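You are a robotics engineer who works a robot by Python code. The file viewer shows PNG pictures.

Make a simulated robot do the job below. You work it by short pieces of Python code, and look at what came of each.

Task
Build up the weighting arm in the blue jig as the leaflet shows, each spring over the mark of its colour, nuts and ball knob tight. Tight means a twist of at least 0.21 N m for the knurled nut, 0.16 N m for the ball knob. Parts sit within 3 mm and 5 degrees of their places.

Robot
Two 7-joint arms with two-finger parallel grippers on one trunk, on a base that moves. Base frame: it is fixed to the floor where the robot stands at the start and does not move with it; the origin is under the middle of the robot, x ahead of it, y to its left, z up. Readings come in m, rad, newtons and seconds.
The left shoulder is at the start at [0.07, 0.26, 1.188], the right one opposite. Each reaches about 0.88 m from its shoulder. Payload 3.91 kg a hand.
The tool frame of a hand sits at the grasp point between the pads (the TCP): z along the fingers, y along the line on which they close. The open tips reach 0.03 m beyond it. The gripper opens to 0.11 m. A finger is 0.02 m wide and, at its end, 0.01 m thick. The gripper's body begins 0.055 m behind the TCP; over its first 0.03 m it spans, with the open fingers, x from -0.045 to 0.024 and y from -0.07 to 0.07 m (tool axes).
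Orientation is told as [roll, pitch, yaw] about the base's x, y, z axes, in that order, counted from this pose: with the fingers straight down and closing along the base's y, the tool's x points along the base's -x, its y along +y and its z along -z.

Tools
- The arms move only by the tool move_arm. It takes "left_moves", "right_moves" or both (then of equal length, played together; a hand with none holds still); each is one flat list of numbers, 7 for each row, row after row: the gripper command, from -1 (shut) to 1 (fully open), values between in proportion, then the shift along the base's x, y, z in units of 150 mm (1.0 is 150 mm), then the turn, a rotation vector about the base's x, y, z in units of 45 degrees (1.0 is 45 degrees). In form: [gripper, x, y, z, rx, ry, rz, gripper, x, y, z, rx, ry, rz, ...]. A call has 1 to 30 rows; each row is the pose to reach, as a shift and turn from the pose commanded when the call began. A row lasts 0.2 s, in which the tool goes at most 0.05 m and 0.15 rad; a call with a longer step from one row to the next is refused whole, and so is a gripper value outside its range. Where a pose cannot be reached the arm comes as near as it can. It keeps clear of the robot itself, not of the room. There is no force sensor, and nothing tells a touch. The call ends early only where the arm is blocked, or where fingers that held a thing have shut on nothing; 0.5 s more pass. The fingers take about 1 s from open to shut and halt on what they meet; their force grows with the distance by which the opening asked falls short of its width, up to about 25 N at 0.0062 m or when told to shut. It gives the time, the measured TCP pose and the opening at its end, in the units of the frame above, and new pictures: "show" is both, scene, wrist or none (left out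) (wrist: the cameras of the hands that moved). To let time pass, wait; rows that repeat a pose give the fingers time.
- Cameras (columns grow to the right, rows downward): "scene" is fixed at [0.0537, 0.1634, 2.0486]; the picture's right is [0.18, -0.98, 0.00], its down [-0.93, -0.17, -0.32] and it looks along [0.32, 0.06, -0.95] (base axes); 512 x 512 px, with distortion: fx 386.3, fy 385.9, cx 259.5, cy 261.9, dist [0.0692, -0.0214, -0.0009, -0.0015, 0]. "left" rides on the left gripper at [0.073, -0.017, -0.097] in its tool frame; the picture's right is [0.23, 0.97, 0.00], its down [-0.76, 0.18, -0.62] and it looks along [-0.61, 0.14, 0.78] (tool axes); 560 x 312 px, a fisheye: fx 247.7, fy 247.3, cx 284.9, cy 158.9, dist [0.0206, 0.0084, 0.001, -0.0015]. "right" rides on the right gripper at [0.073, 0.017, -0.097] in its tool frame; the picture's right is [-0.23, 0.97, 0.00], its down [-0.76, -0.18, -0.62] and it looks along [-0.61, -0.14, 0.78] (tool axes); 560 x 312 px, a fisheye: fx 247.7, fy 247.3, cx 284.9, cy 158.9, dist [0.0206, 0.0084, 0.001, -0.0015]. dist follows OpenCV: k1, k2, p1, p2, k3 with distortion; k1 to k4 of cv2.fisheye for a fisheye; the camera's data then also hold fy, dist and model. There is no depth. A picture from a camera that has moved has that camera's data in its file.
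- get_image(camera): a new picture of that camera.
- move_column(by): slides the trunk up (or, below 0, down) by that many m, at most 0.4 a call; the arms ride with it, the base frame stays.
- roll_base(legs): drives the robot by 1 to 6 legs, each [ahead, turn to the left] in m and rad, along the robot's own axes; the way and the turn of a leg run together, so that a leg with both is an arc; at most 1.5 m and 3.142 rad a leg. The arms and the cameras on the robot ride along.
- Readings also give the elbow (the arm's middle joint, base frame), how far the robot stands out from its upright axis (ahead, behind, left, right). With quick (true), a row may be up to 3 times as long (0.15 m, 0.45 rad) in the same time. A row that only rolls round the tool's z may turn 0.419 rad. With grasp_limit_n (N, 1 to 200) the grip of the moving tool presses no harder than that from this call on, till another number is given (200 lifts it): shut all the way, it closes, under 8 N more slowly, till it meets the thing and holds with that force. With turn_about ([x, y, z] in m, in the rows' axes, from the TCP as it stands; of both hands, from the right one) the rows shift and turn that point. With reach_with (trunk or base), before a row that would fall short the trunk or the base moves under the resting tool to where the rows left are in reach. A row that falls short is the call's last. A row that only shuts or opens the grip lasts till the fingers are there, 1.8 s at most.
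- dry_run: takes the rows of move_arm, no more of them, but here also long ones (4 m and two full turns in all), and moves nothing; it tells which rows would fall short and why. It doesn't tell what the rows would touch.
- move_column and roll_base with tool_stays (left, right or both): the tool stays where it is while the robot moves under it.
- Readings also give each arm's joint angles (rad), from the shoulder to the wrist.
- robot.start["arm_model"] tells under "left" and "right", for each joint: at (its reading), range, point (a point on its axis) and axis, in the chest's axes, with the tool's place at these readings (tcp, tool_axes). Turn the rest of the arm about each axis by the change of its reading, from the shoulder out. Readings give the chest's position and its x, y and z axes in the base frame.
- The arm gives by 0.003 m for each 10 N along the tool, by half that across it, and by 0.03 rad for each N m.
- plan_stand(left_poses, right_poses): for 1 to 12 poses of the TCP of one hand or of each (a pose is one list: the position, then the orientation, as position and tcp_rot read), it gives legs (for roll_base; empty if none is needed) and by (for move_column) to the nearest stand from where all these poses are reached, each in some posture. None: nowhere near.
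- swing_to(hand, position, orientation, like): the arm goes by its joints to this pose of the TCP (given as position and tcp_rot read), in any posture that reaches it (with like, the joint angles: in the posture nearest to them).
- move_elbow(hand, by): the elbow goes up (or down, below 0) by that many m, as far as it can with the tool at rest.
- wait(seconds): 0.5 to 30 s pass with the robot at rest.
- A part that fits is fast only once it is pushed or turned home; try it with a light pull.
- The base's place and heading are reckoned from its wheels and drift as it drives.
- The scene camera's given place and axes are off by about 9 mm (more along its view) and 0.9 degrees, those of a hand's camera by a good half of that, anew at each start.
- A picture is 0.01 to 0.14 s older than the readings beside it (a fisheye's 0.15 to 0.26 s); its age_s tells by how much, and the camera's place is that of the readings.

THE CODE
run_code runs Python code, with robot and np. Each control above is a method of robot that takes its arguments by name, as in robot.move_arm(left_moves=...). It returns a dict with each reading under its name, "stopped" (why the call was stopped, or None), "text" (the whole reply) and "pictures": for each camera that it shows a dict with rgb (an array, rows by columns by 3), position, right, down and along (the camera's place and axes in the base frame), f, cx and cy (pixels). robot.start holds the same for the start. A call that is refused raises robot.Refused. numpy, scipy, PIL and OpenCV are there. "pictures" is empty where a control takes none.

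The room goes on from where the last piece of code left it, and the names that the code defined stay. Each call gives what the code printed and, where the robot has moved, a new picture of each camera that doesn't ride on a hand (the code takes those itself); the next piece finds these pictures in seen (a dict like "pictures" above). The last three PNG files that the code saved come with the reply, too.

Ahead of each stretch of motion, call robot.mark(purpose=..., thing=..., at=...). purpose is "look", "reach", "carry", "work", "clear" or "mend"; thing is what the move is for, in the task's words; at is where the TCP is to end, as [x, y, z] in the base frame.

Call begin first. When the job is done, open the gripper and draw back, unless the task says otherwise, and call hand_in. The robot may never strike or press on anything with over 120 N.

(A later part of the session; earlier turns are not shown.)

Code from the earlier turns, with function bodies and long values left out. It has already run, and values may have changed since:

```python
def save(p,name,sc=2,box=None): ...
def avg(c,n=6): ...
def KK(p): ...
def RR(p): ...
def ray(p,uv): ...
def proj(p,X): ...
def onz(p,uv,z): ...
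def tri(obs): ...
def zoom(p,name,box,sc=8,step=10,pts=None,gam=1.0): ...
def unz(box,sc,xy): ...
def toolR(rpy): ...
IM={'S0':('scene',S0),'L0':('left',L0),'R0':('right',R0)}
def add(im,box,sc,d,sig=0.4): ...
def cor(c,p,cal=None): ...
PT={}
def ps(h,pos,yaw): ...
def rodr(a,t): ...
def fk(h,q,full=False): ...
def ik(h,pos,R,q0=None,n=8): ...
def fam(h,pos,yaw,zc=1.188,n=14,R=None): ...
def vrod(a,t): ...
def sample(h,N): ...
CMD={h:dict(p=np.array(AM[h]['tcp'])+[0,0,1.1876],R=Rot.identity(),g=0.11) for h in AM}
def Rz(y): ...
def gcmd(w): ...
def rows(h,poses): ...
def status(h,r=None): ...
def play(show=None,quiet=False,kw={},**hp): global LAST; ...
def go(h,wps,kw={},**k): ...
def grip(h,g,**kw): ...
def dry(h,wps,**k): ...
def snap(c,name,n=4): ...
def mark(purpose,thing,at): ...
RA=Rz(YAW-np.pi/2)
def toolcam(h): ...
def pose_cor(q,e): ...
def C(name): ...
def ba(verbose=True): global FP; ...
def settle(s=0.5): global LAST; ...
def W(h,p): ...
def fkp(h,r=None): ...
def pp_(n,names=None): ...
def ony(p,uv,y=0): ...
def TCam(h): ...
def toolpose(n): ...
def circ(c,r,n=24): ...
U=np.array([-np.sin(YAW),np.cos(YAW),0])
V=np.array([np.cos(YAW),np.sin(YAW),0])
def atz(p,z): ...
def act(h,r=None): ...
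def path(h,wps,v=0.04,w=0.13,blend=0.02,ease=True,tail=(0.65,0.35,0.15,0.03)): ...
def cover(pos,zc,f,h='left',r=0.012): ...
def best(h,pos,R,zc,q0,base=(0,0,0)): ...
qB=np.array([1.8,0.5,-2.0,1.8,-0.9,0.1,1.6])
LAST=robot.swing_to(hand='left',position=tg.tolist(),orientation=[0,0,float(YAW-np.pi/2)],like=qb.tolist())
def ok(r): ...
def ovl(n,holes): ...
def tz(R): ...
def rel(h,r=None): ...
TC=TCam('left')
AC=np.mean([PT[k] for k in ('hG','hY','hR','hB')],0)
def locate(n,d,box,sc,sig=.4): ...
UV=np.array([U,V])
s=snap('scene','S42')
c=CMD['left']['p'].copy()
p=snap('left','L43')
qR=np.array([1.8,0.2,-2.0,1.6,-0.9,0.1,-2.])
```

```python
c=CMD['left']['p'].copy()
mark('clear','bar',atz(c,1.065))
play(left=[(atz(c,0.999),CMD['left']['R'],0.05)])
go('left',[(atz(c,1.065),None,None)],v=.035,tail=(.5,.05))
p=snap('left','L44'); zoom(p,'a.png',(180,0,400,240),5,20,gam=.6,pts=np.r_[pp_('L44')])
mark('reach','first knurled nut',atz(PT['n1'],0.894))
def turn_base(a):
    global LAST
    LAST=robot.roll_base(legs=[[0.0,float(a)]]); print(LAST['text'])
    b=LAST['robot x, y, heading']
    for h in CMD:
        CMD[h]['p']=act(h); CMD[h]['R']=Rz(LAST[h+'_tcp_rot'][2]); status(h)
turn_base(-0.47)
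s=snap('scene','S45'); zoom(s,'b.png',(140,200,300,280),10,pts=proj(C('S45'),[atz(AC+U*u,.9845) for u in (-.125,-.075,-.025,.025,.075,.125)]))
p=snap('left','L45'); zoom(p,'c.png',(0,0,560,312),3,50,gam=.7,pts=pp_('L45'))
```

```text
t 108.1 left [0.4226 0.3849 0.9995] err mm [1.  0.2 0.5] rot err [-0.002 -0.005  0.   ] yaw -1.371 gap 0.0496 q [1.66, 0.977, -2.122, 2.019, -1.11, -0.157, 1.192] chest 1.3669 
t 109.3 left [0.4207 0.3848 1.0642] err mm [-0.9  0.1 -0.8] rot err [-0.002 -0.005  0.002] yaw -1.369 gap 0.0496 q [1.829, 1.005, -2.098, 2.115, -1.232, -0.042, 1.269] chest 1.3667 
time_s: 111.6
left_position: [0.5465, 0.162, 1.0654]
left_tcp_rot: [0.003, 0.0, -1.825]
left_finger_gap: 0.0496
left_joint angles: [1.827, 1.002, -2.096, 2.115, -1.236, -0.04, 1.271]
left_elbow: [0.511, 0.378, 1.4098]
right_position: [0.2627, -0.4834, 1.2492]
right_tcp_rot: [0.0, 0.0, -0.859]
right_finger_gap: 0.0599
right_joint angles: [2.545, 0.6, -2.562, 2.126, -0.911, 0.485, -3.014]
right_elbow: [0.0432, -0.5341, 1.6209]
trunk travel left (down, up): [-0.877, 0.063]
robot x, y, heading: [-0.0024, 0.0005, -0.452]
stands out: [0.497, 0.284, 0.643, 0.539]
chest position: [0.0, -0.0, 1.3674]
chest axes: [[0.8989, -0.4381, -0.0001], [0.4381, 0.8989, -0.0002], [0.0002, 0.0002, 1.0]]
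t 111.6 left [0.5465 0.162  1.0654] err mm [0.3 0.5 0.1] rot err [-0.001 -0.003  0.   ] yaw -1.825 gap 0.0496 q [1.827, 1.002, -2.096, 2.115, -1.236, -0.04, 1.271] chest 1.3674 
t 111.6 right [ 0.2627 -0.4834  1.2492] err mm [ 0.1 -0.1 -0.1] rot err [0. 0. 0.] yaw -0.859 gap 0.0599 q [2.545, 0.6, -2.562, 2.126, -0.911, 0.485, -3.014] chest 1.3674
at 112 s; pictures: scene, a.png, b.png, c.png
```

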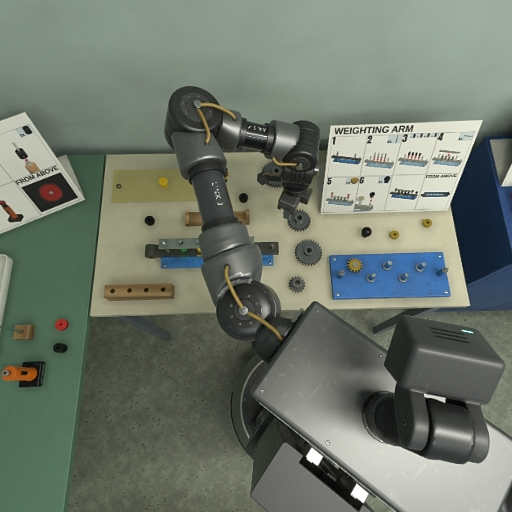

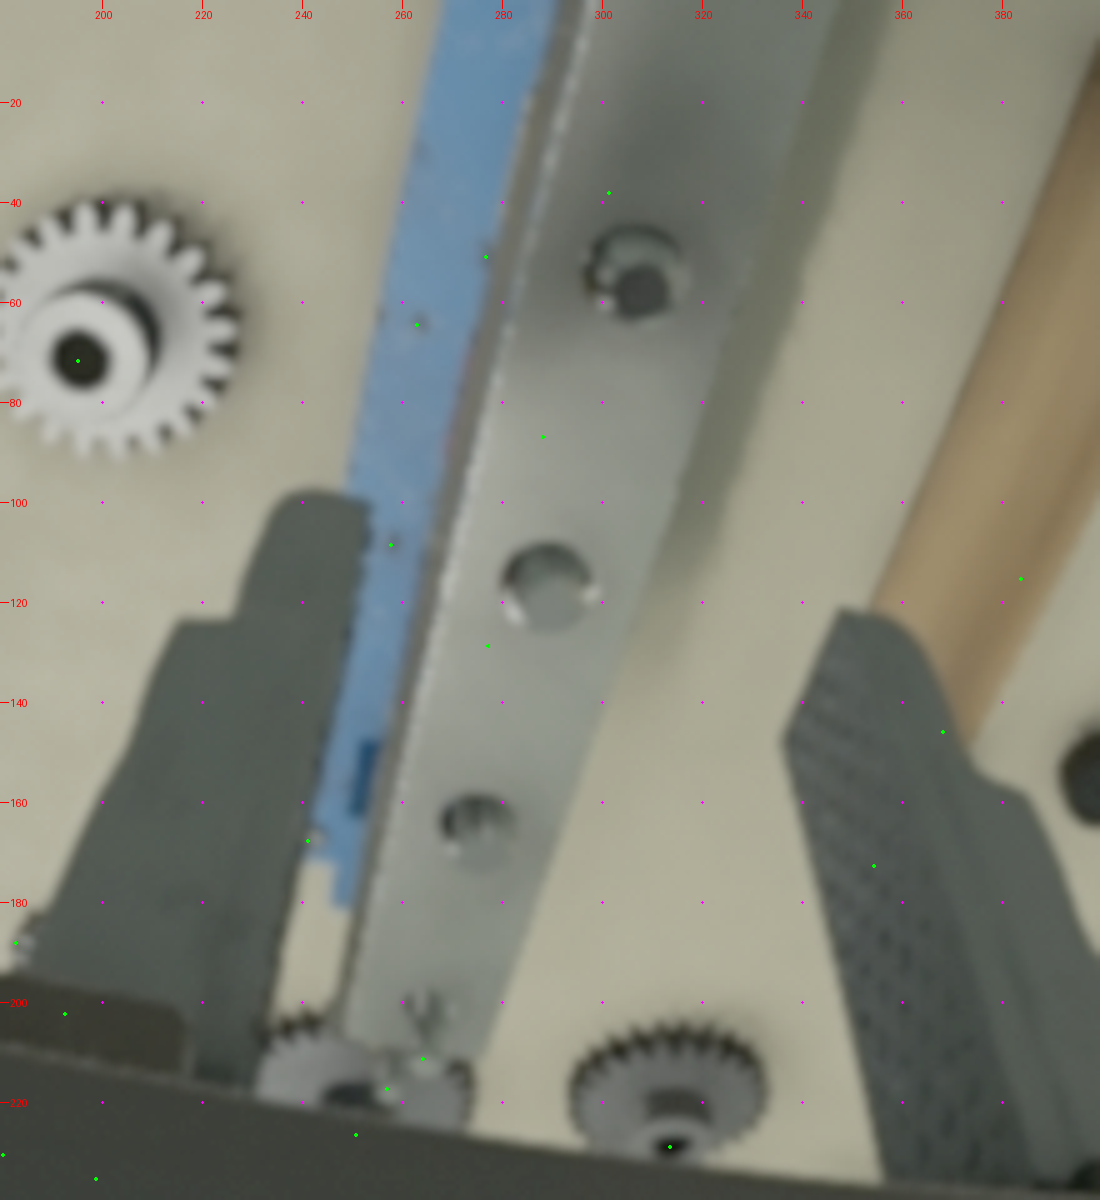

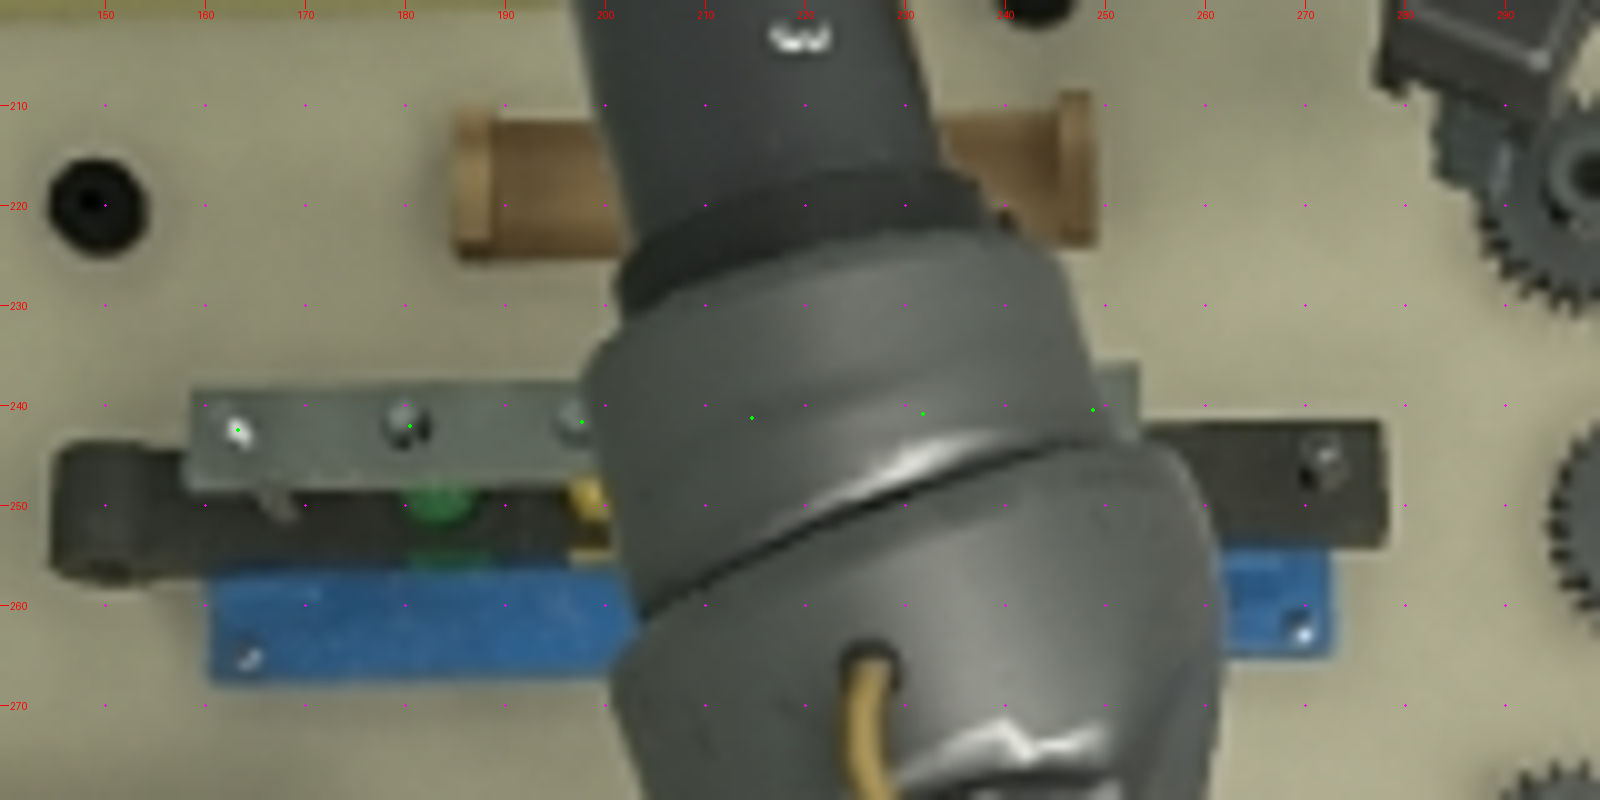

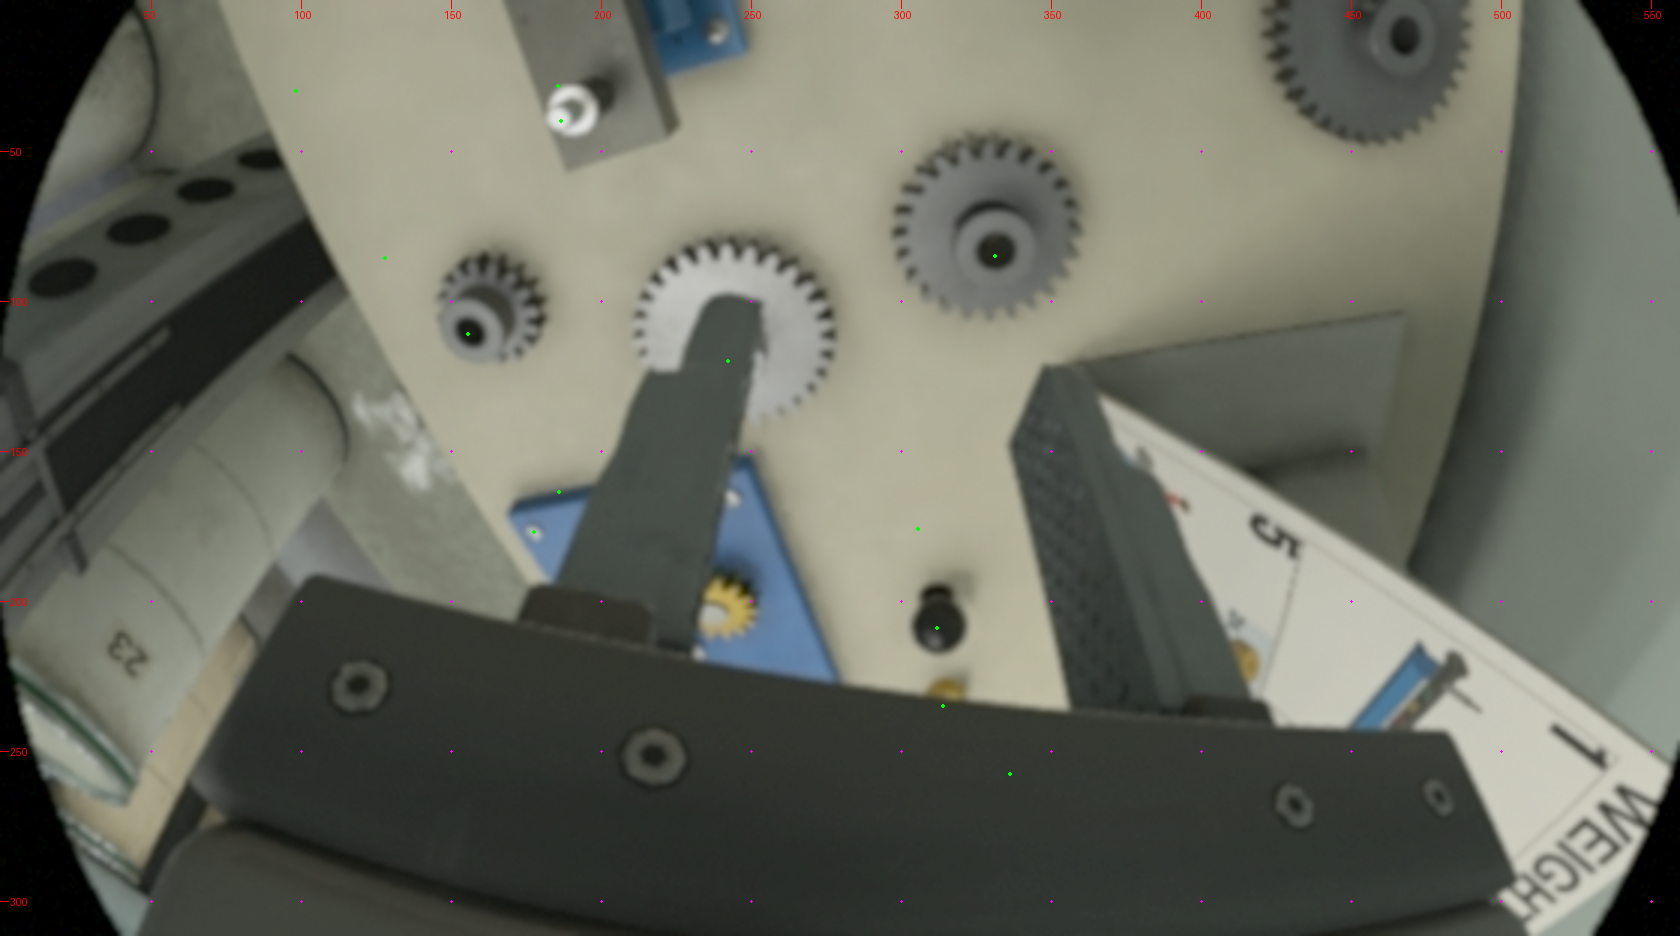

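```python
tg=atz(PT['n1'],0.894)+[.001,.001,0]
wp=[(atz(tg,0.985)+U*0.01,Rz(-0.5),None),(atz(tg,0.932),None,None)]
if ok(dry('left',wp+[(tg,None,None)],v=.046)):
    go('left',wp,v=.046,w=.145,blend=.018); print(act('left'))
    p=snap('left','L46'); zoom(p,'a.png',(220,20,400,180),8,20,gam=.7,pts=pp_('L46')); zoom(p,'c.png',(0,0,560,312),3,50,gam=.7,pts=pp_('L46'))
zoom(IM['L45'][1],'b.png',(160,10,240,70),12,10,gam=1)
```

```text
every row is in reach
t 115.0 left [ 0.5926 -0.1876  0.9337] err mm [ 0.7 -1.7  1.7] rot err [ 0.003 -0.004  0.002] yaw -0.498 gap 0.0496 q [1.396, -0.024, -1.993, 0.813, -1.147, 0.143, 2.433] chest 1.368 
[ 0.5937 -0.1868  0.9332]
at 115 s; pictures: scene, a.png, c.png, b.png
```

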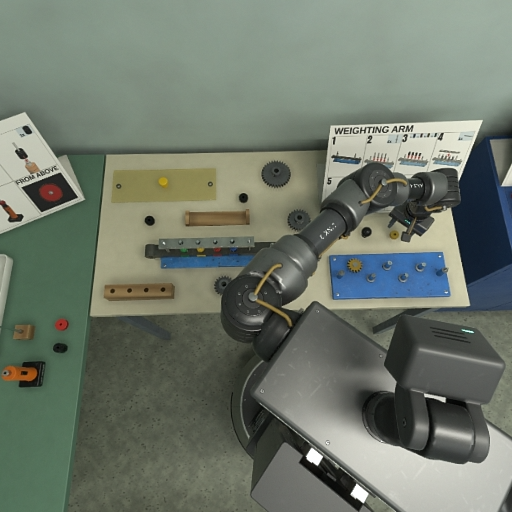

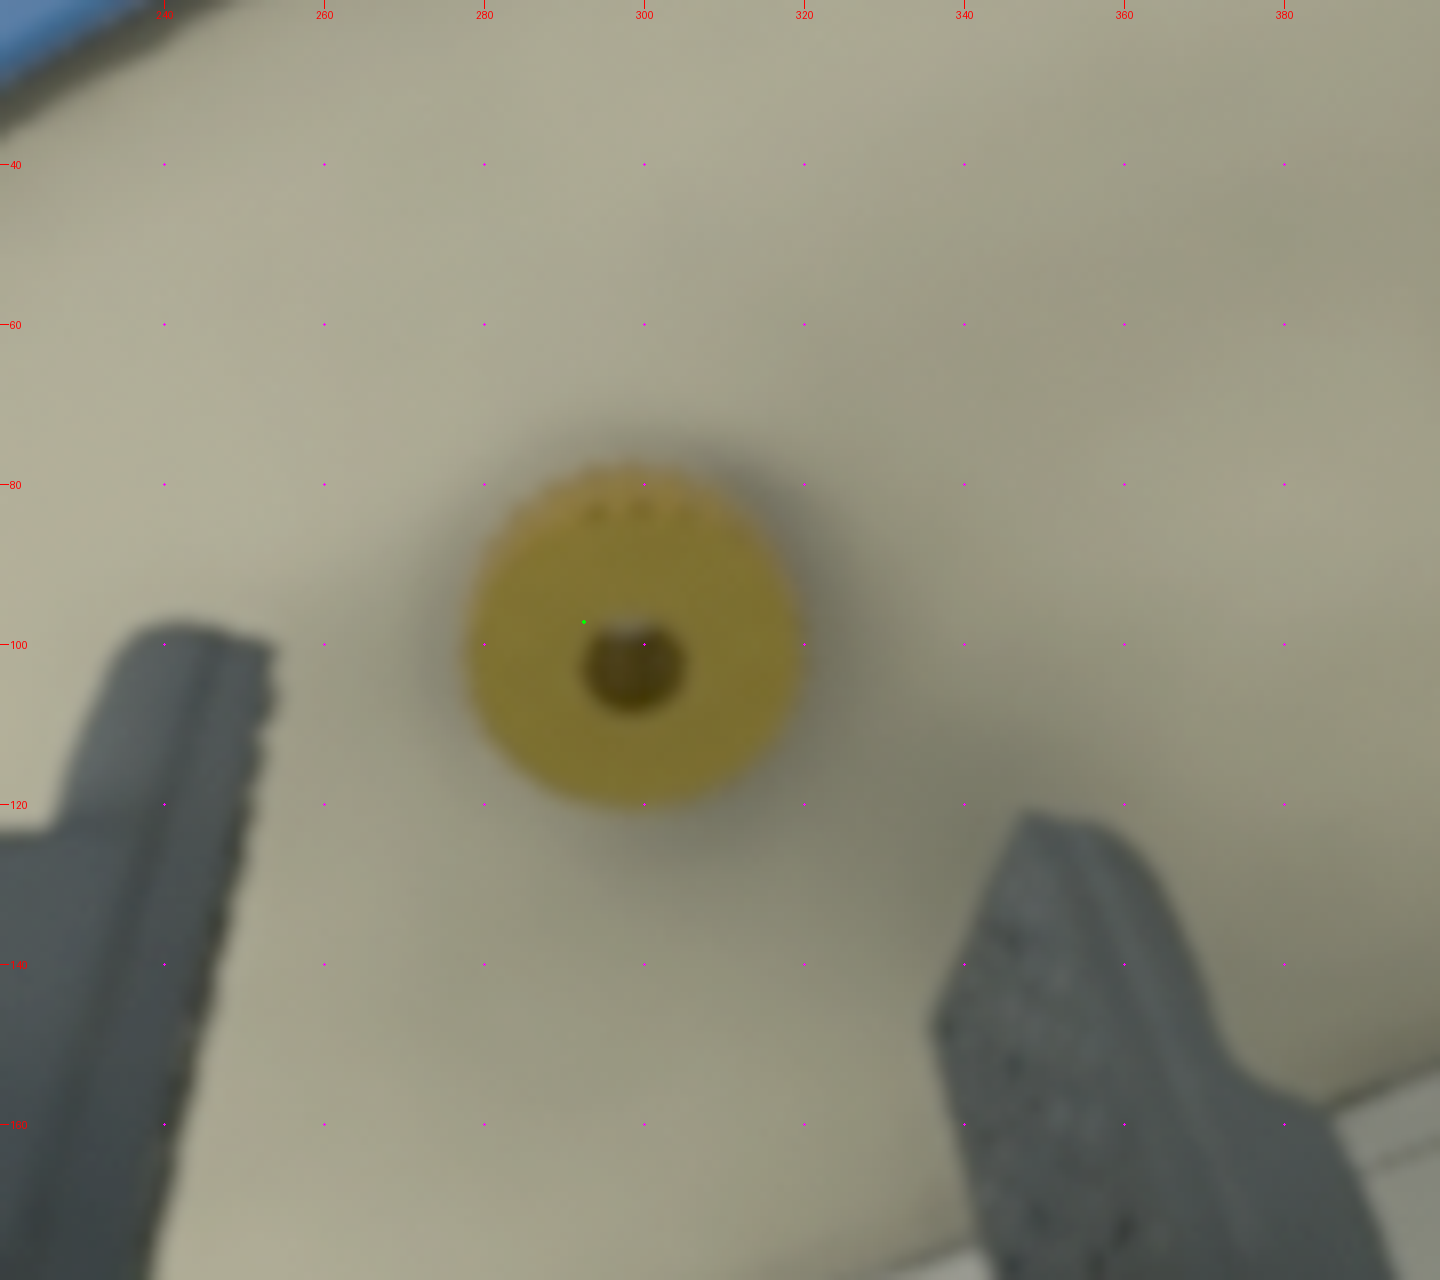

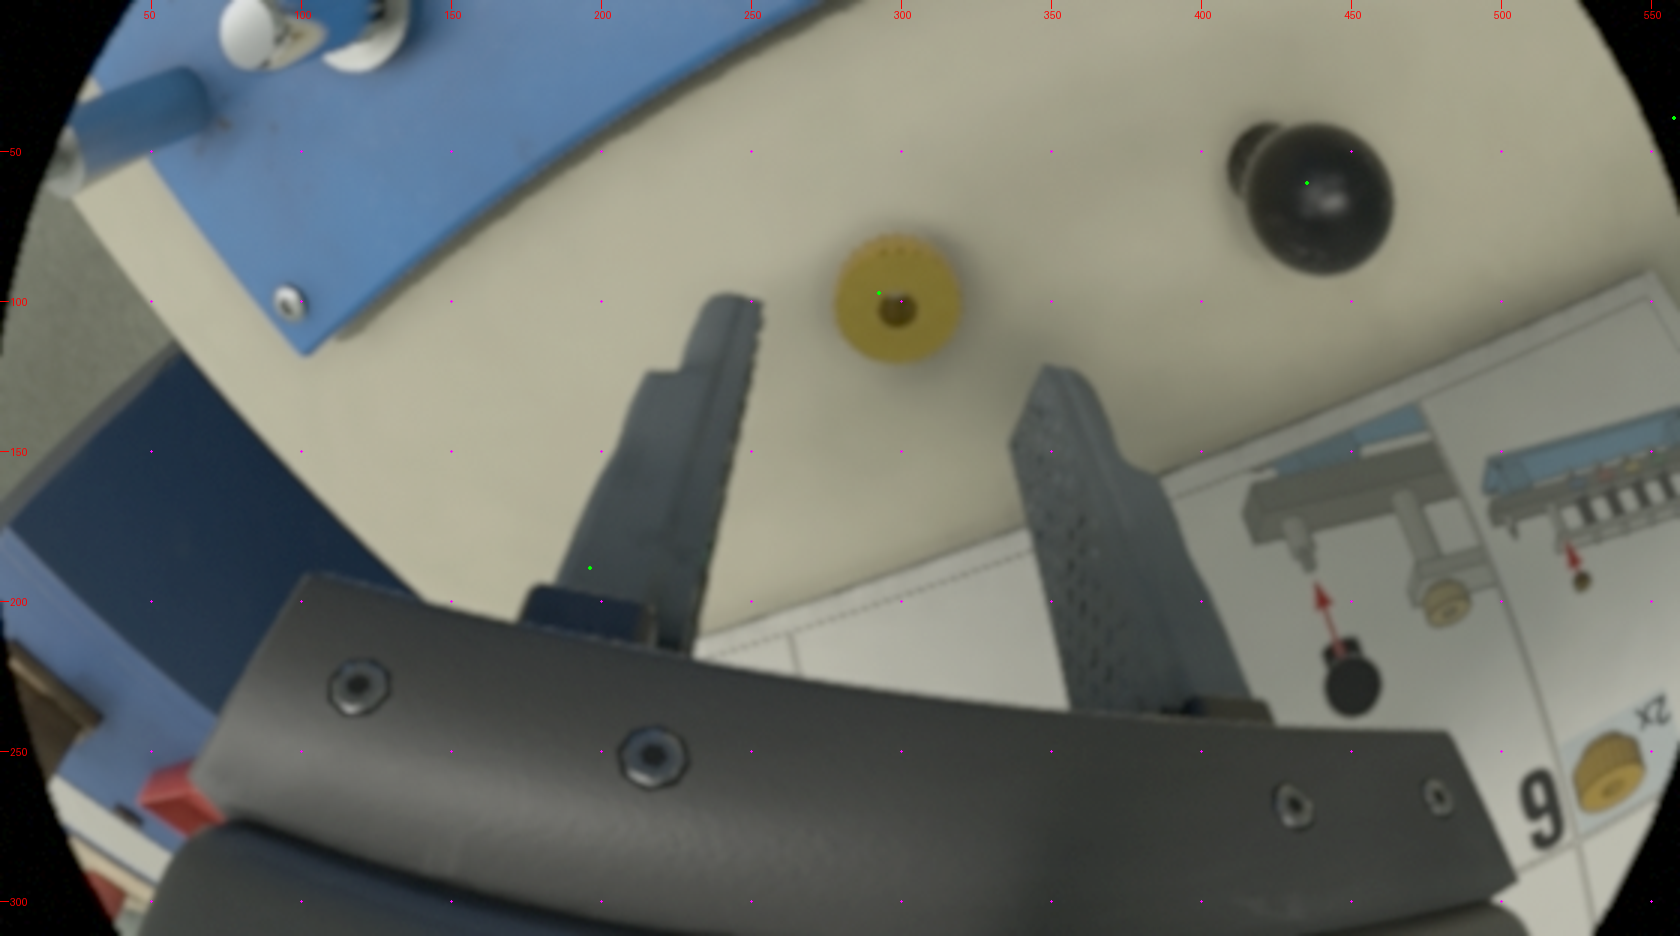

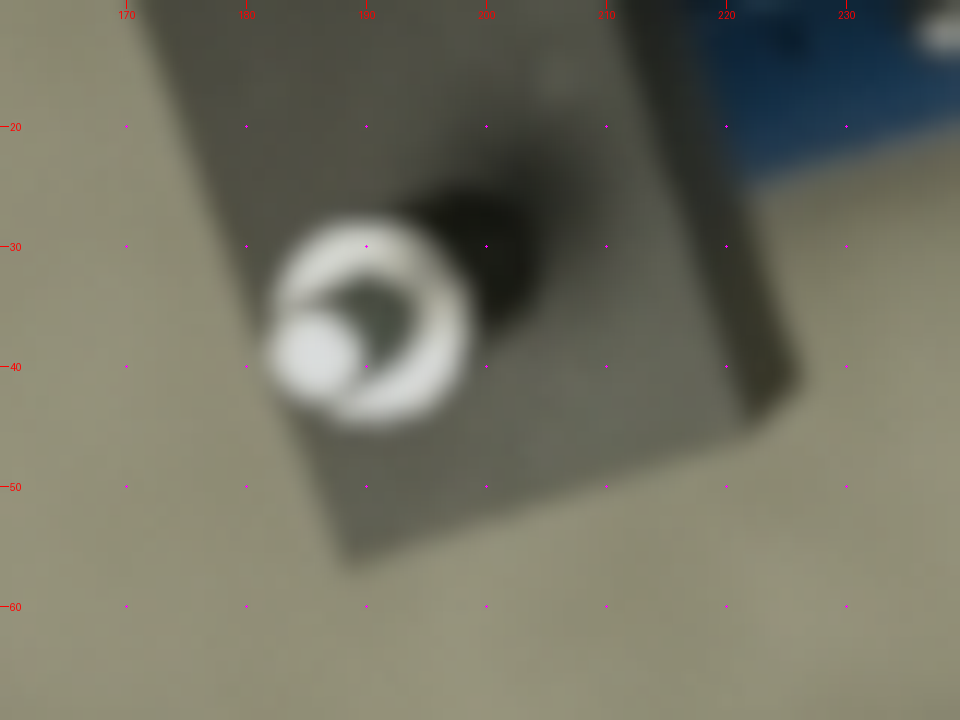

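```python
d=onz(rel('left'),unz((220,20),8,(634,667)),0.874-0.9335); print(d)
c=CMD['left']['p']+atz(d,0)+np.array([.0007,-.0012,0])*.4
go('left',[(atz(c,0.8935),None,0.046)],v=.02,tail=(.6,.25,.05,.0)); print(act('left'))
p=snap('left','L47'); za=act('left')[2]
zoom(p,'a.png',(220,60,400,200),8,20,gam=.7,pts=proj(rel('left'),np.r_[circ((0,0,.874-za),.014),circ((0,0,.874-za),.004),circ((0,0,.860-za),.014)]))
```

```text
[ 0.0016  0.0019 -0.0595]
t 117.2 left [ 0.5955 -0.1844  0.8922] err mm [ 1.7  0.1 -1.3] rot err [ 0.005 -0.004  0.005] yaw -0.495 gap 0.0467 q [1.314, -0.079, -2.042, 0.649, -1.091, 0.178, 2.361] chest 1.368 
[ 0.5958 -0.1844  0.8925]
at 117 s; pictures: scene, a.png
```

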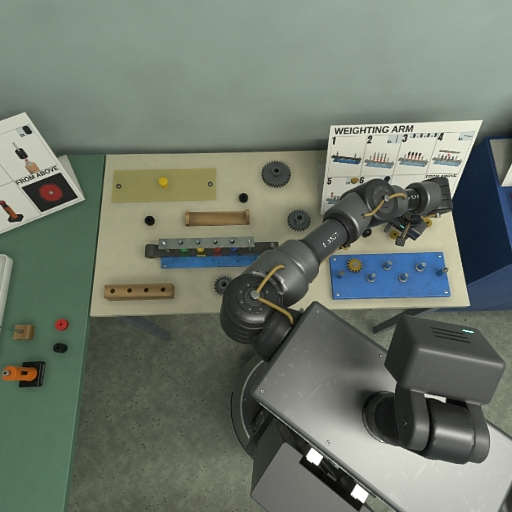

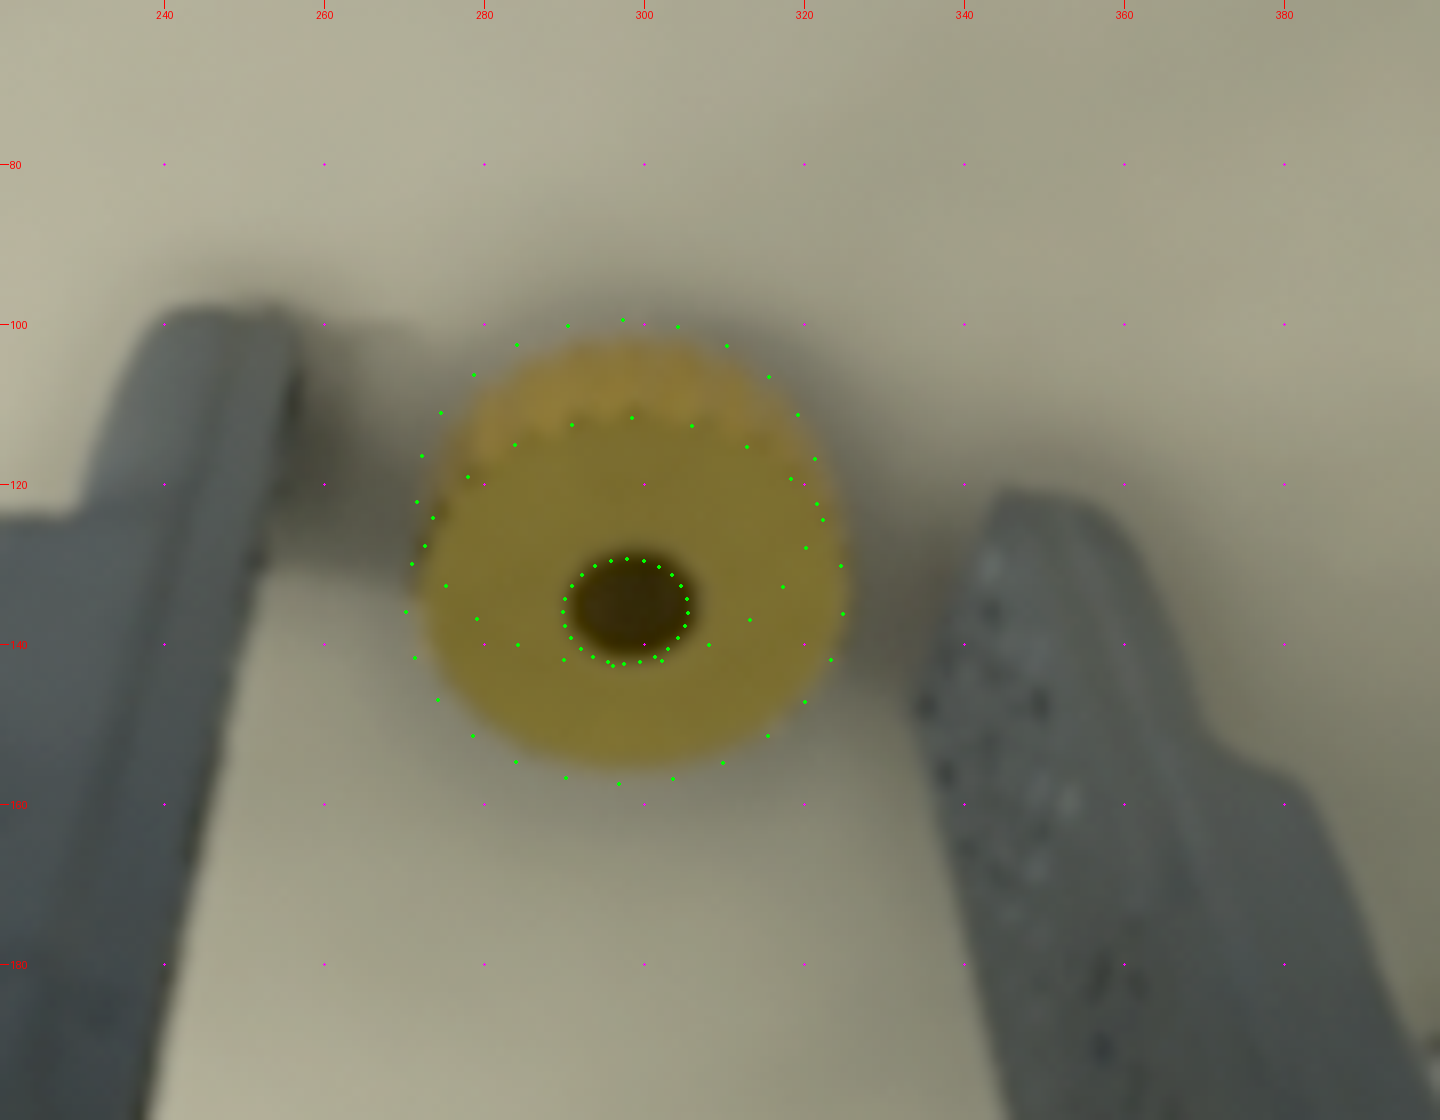

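```python
grip('left',0.0); ZN=act('left')[2]
p=snap('left','L48')
zoom(p,'a.png',(220,60,400,200),8,20,gam=.7,pts=proj(TC,np.r_[circ((0,0,.02),.014),circ((0,0,.02),.004),circ((0,0,.032),.014)]))
assert 0.024<LAST['left_finger_gap']<0.03
c=CMD['left']['p'].copy()
mark('carry','first knurled nut',atz(PT['sL'],1.032))
wp=[(atz(c,0.95),None,None),(atz(c,1.07)+Rz(-.45).apply([-.02,.15,0]),None,None)]
if ok(dry('left',wp)):
    go('left',wp,v=.045,tail=(.5,))
    turn_base(0.99)
    p=snap('left','L49'); zoom(p,'c.png',(0,0,560,312),3,50,gam=.7,pts=pp_('L49'))
```

```text
t 118.1 left [ 0.5956 -0.1841  0.8921] err mm [ 1.8  0.4 -1.4] rot err [ 0.004 -0.006  0.002] yaw -0.498 gap 0.0269 q [1.314, -0.079, -2.042, 0.649, -1.091, 0.178, 2.36] chest 1.368 
every row is in reach
t 120.1 left [ 0.6414 -0.0397  1.0687] err mm [ 0.4  1.  -1.3] rot err [ 0.005 -0.005  0.002] yaw -0.498 gap 0.0269 q [1.7, 0.442, -1.958, 1.414, -1.264, 0.162, 2.501] chest 1.3668 
time_s: 123.5
left_position: [0.3799, 0.517, 1.0681]
left_tcp_rot: [0.006, -0.001, 0.501]
left_finger_gap: 0.0269
left_joint angles: [1.698, 0.442, -1.957, 1.414, -1.264, 0.161, 2.499]
left_elbow: [0.1569, 0.5621, 1.4018]
right_position: [0.5479, -0.0398, 1.2484]
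right_tcp_rot: [0.003, -0.001, 0.139]
right_finger_gap: 0.0599
right_joint angles: [2.545, 0.6, -2.559, 2.126, -0.913, 0.487, -3.012]
right_elbow: [0.473, -0.2497, 1.6178]
trunk travel left (down, up): [-0.876, 0.064]
robot x, y, heading: [-0.0007, -0.0034, 0.547]
stands out: [0.646, 0.284, 0.478, 0.539]
chest position: [0.0005, -0.0002, 1.3667]
chest axes: [[0.8551, 0.5185, -0.0003], [-0.5185, 0.8551, -0.0005], [0.0, 0.0006, 1.0]]
t 123.5 left [0.3799 0.517  1.0681] err mm [ 0.   0.4 -0.3] rot err [0.006 0.002 0.   ] yaw 0.501 gap 0.0269 q [1.698, 0.442, -1.957, 1.414, -1.264, 0.161, 2.499] chest 1.3667 
t 123.5 right [ 0.5479 -0.0398  1.2484] err mm [-0.2  0.5 -0.4] rot err [ 0.003 -0.001  0.   ] yaw 0.139 gap 0.0599 q [2.545, 0.6, -2.559, 2.126, -0.913, 0.487, -3.012] chest 1.3667
at 124 s; pictures: scene, a.png, c.png
```

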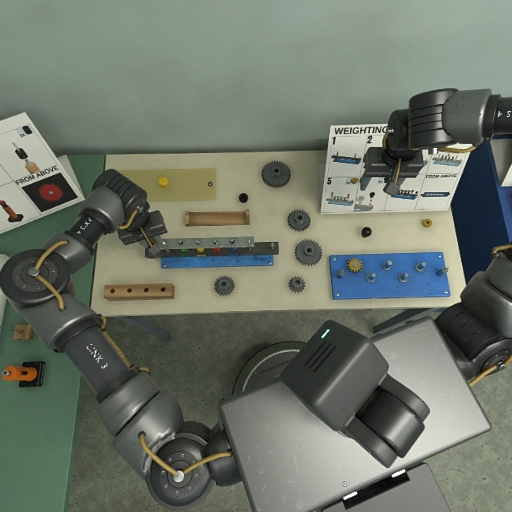

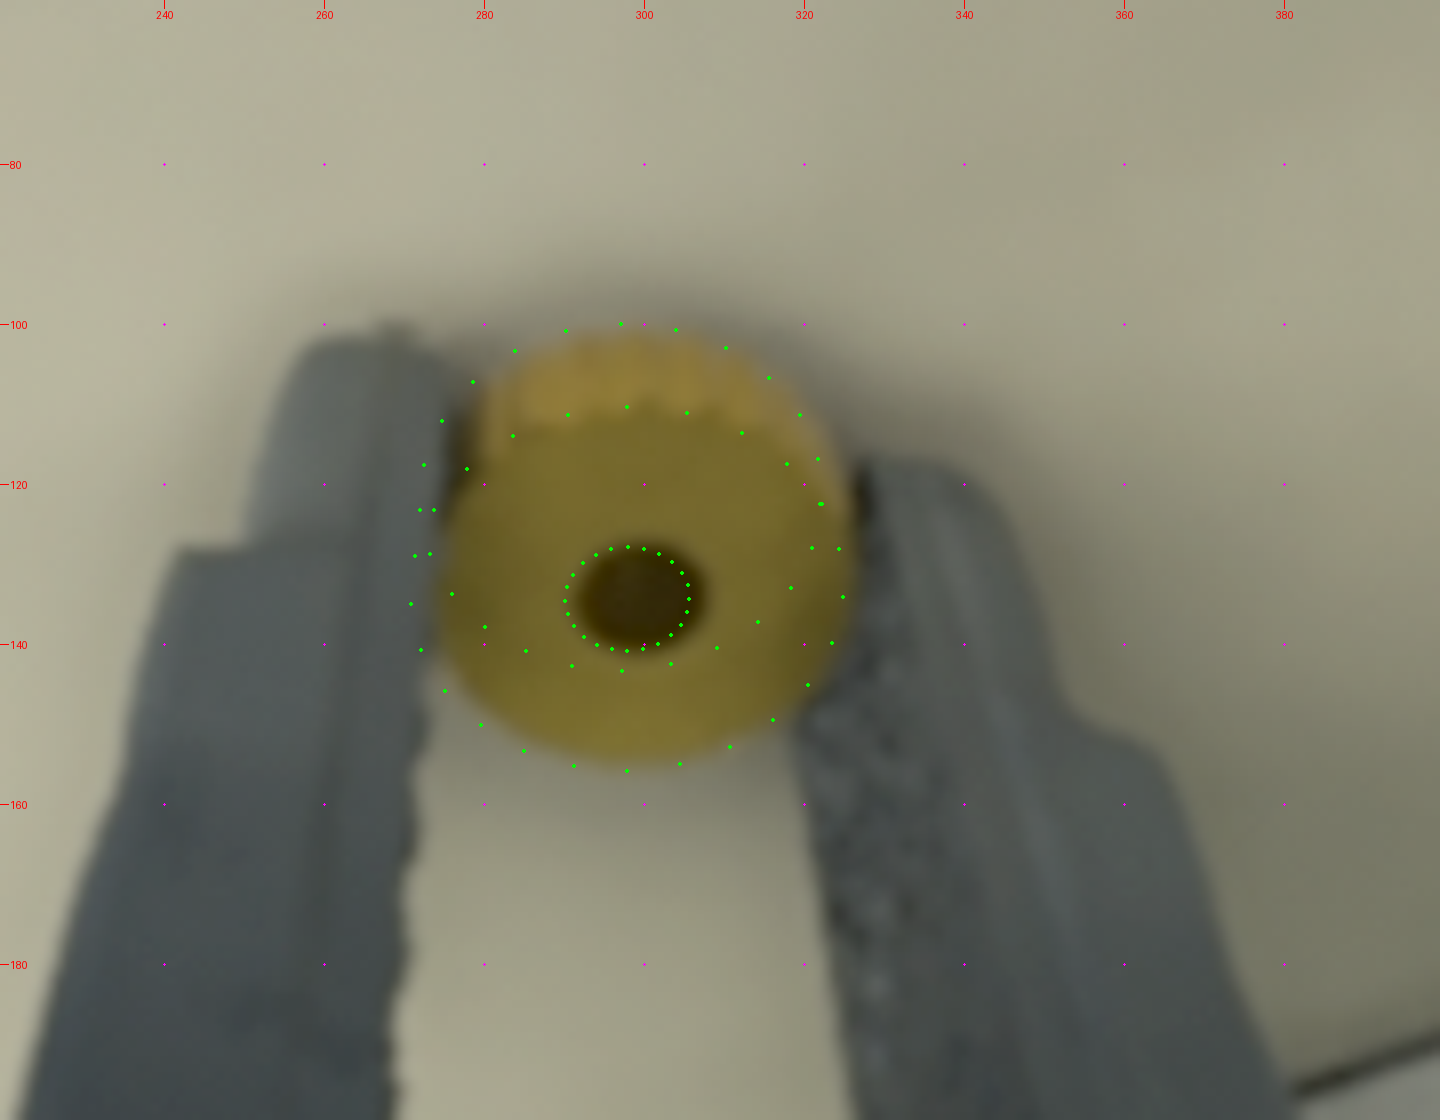

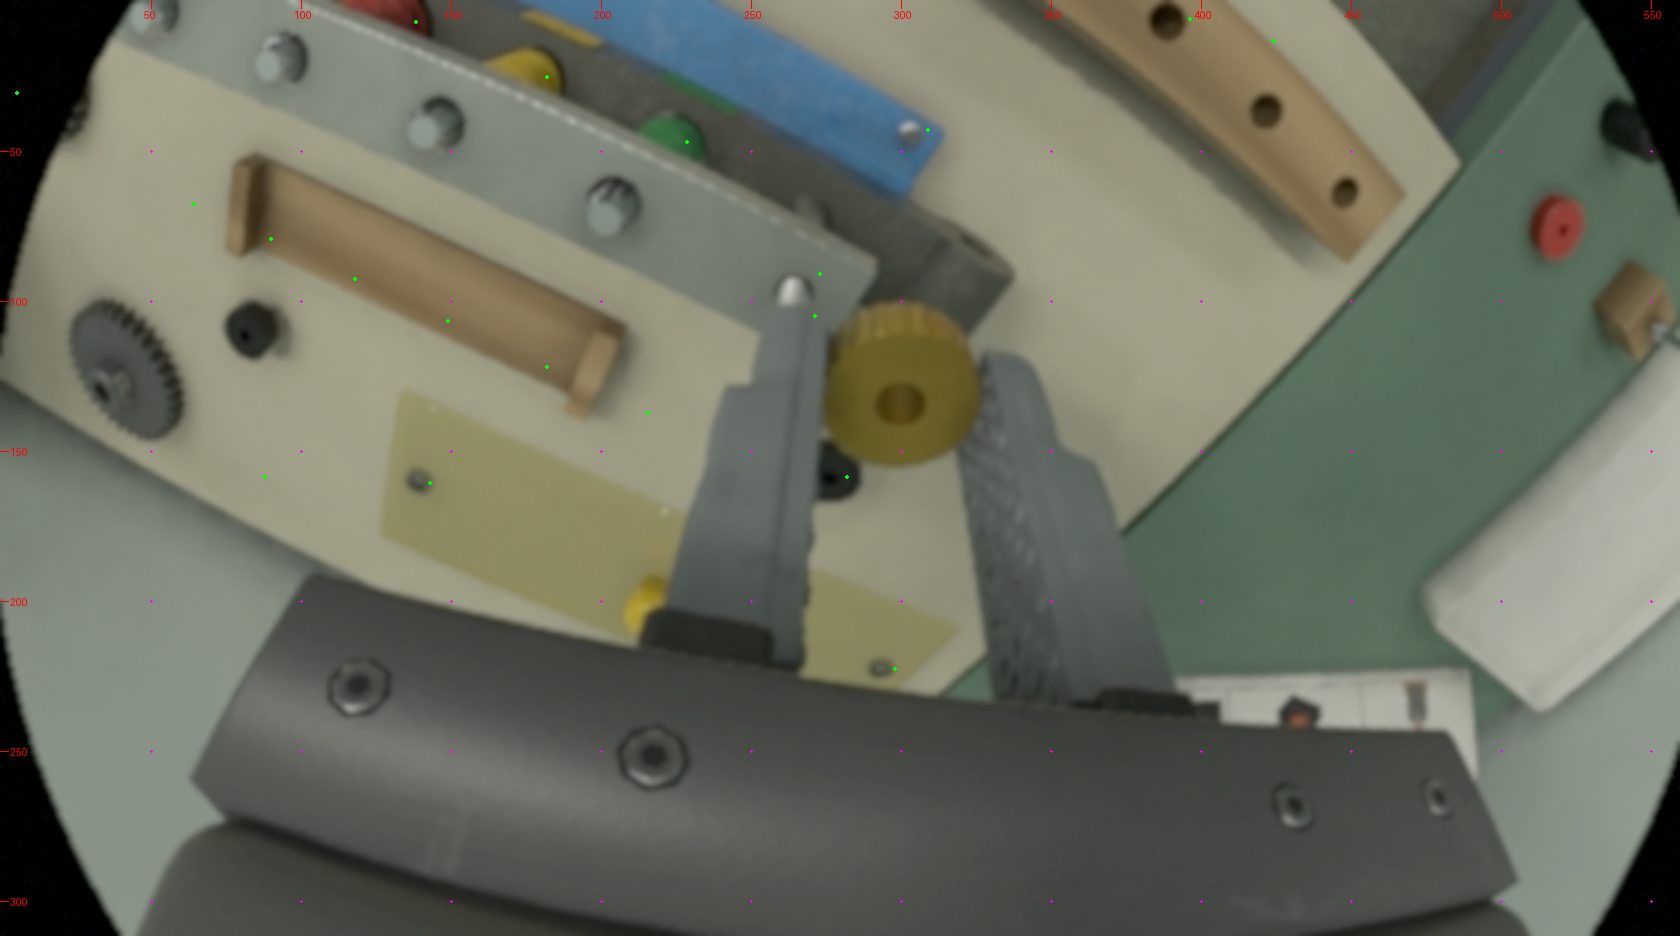

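```python
settle()
p=snap('left','L50'); q=snap('right','R50')
zoom(p,'a.png',(70,0,340,240),6,20,gam=.7,pts=pp_('L50'))
zoom(q,'b.png',(100,0,560,200),4,20,gam=.8,pts=pp_('R50'))
```

```text
at 124 s; pictures: scene, a.png, b.png
```

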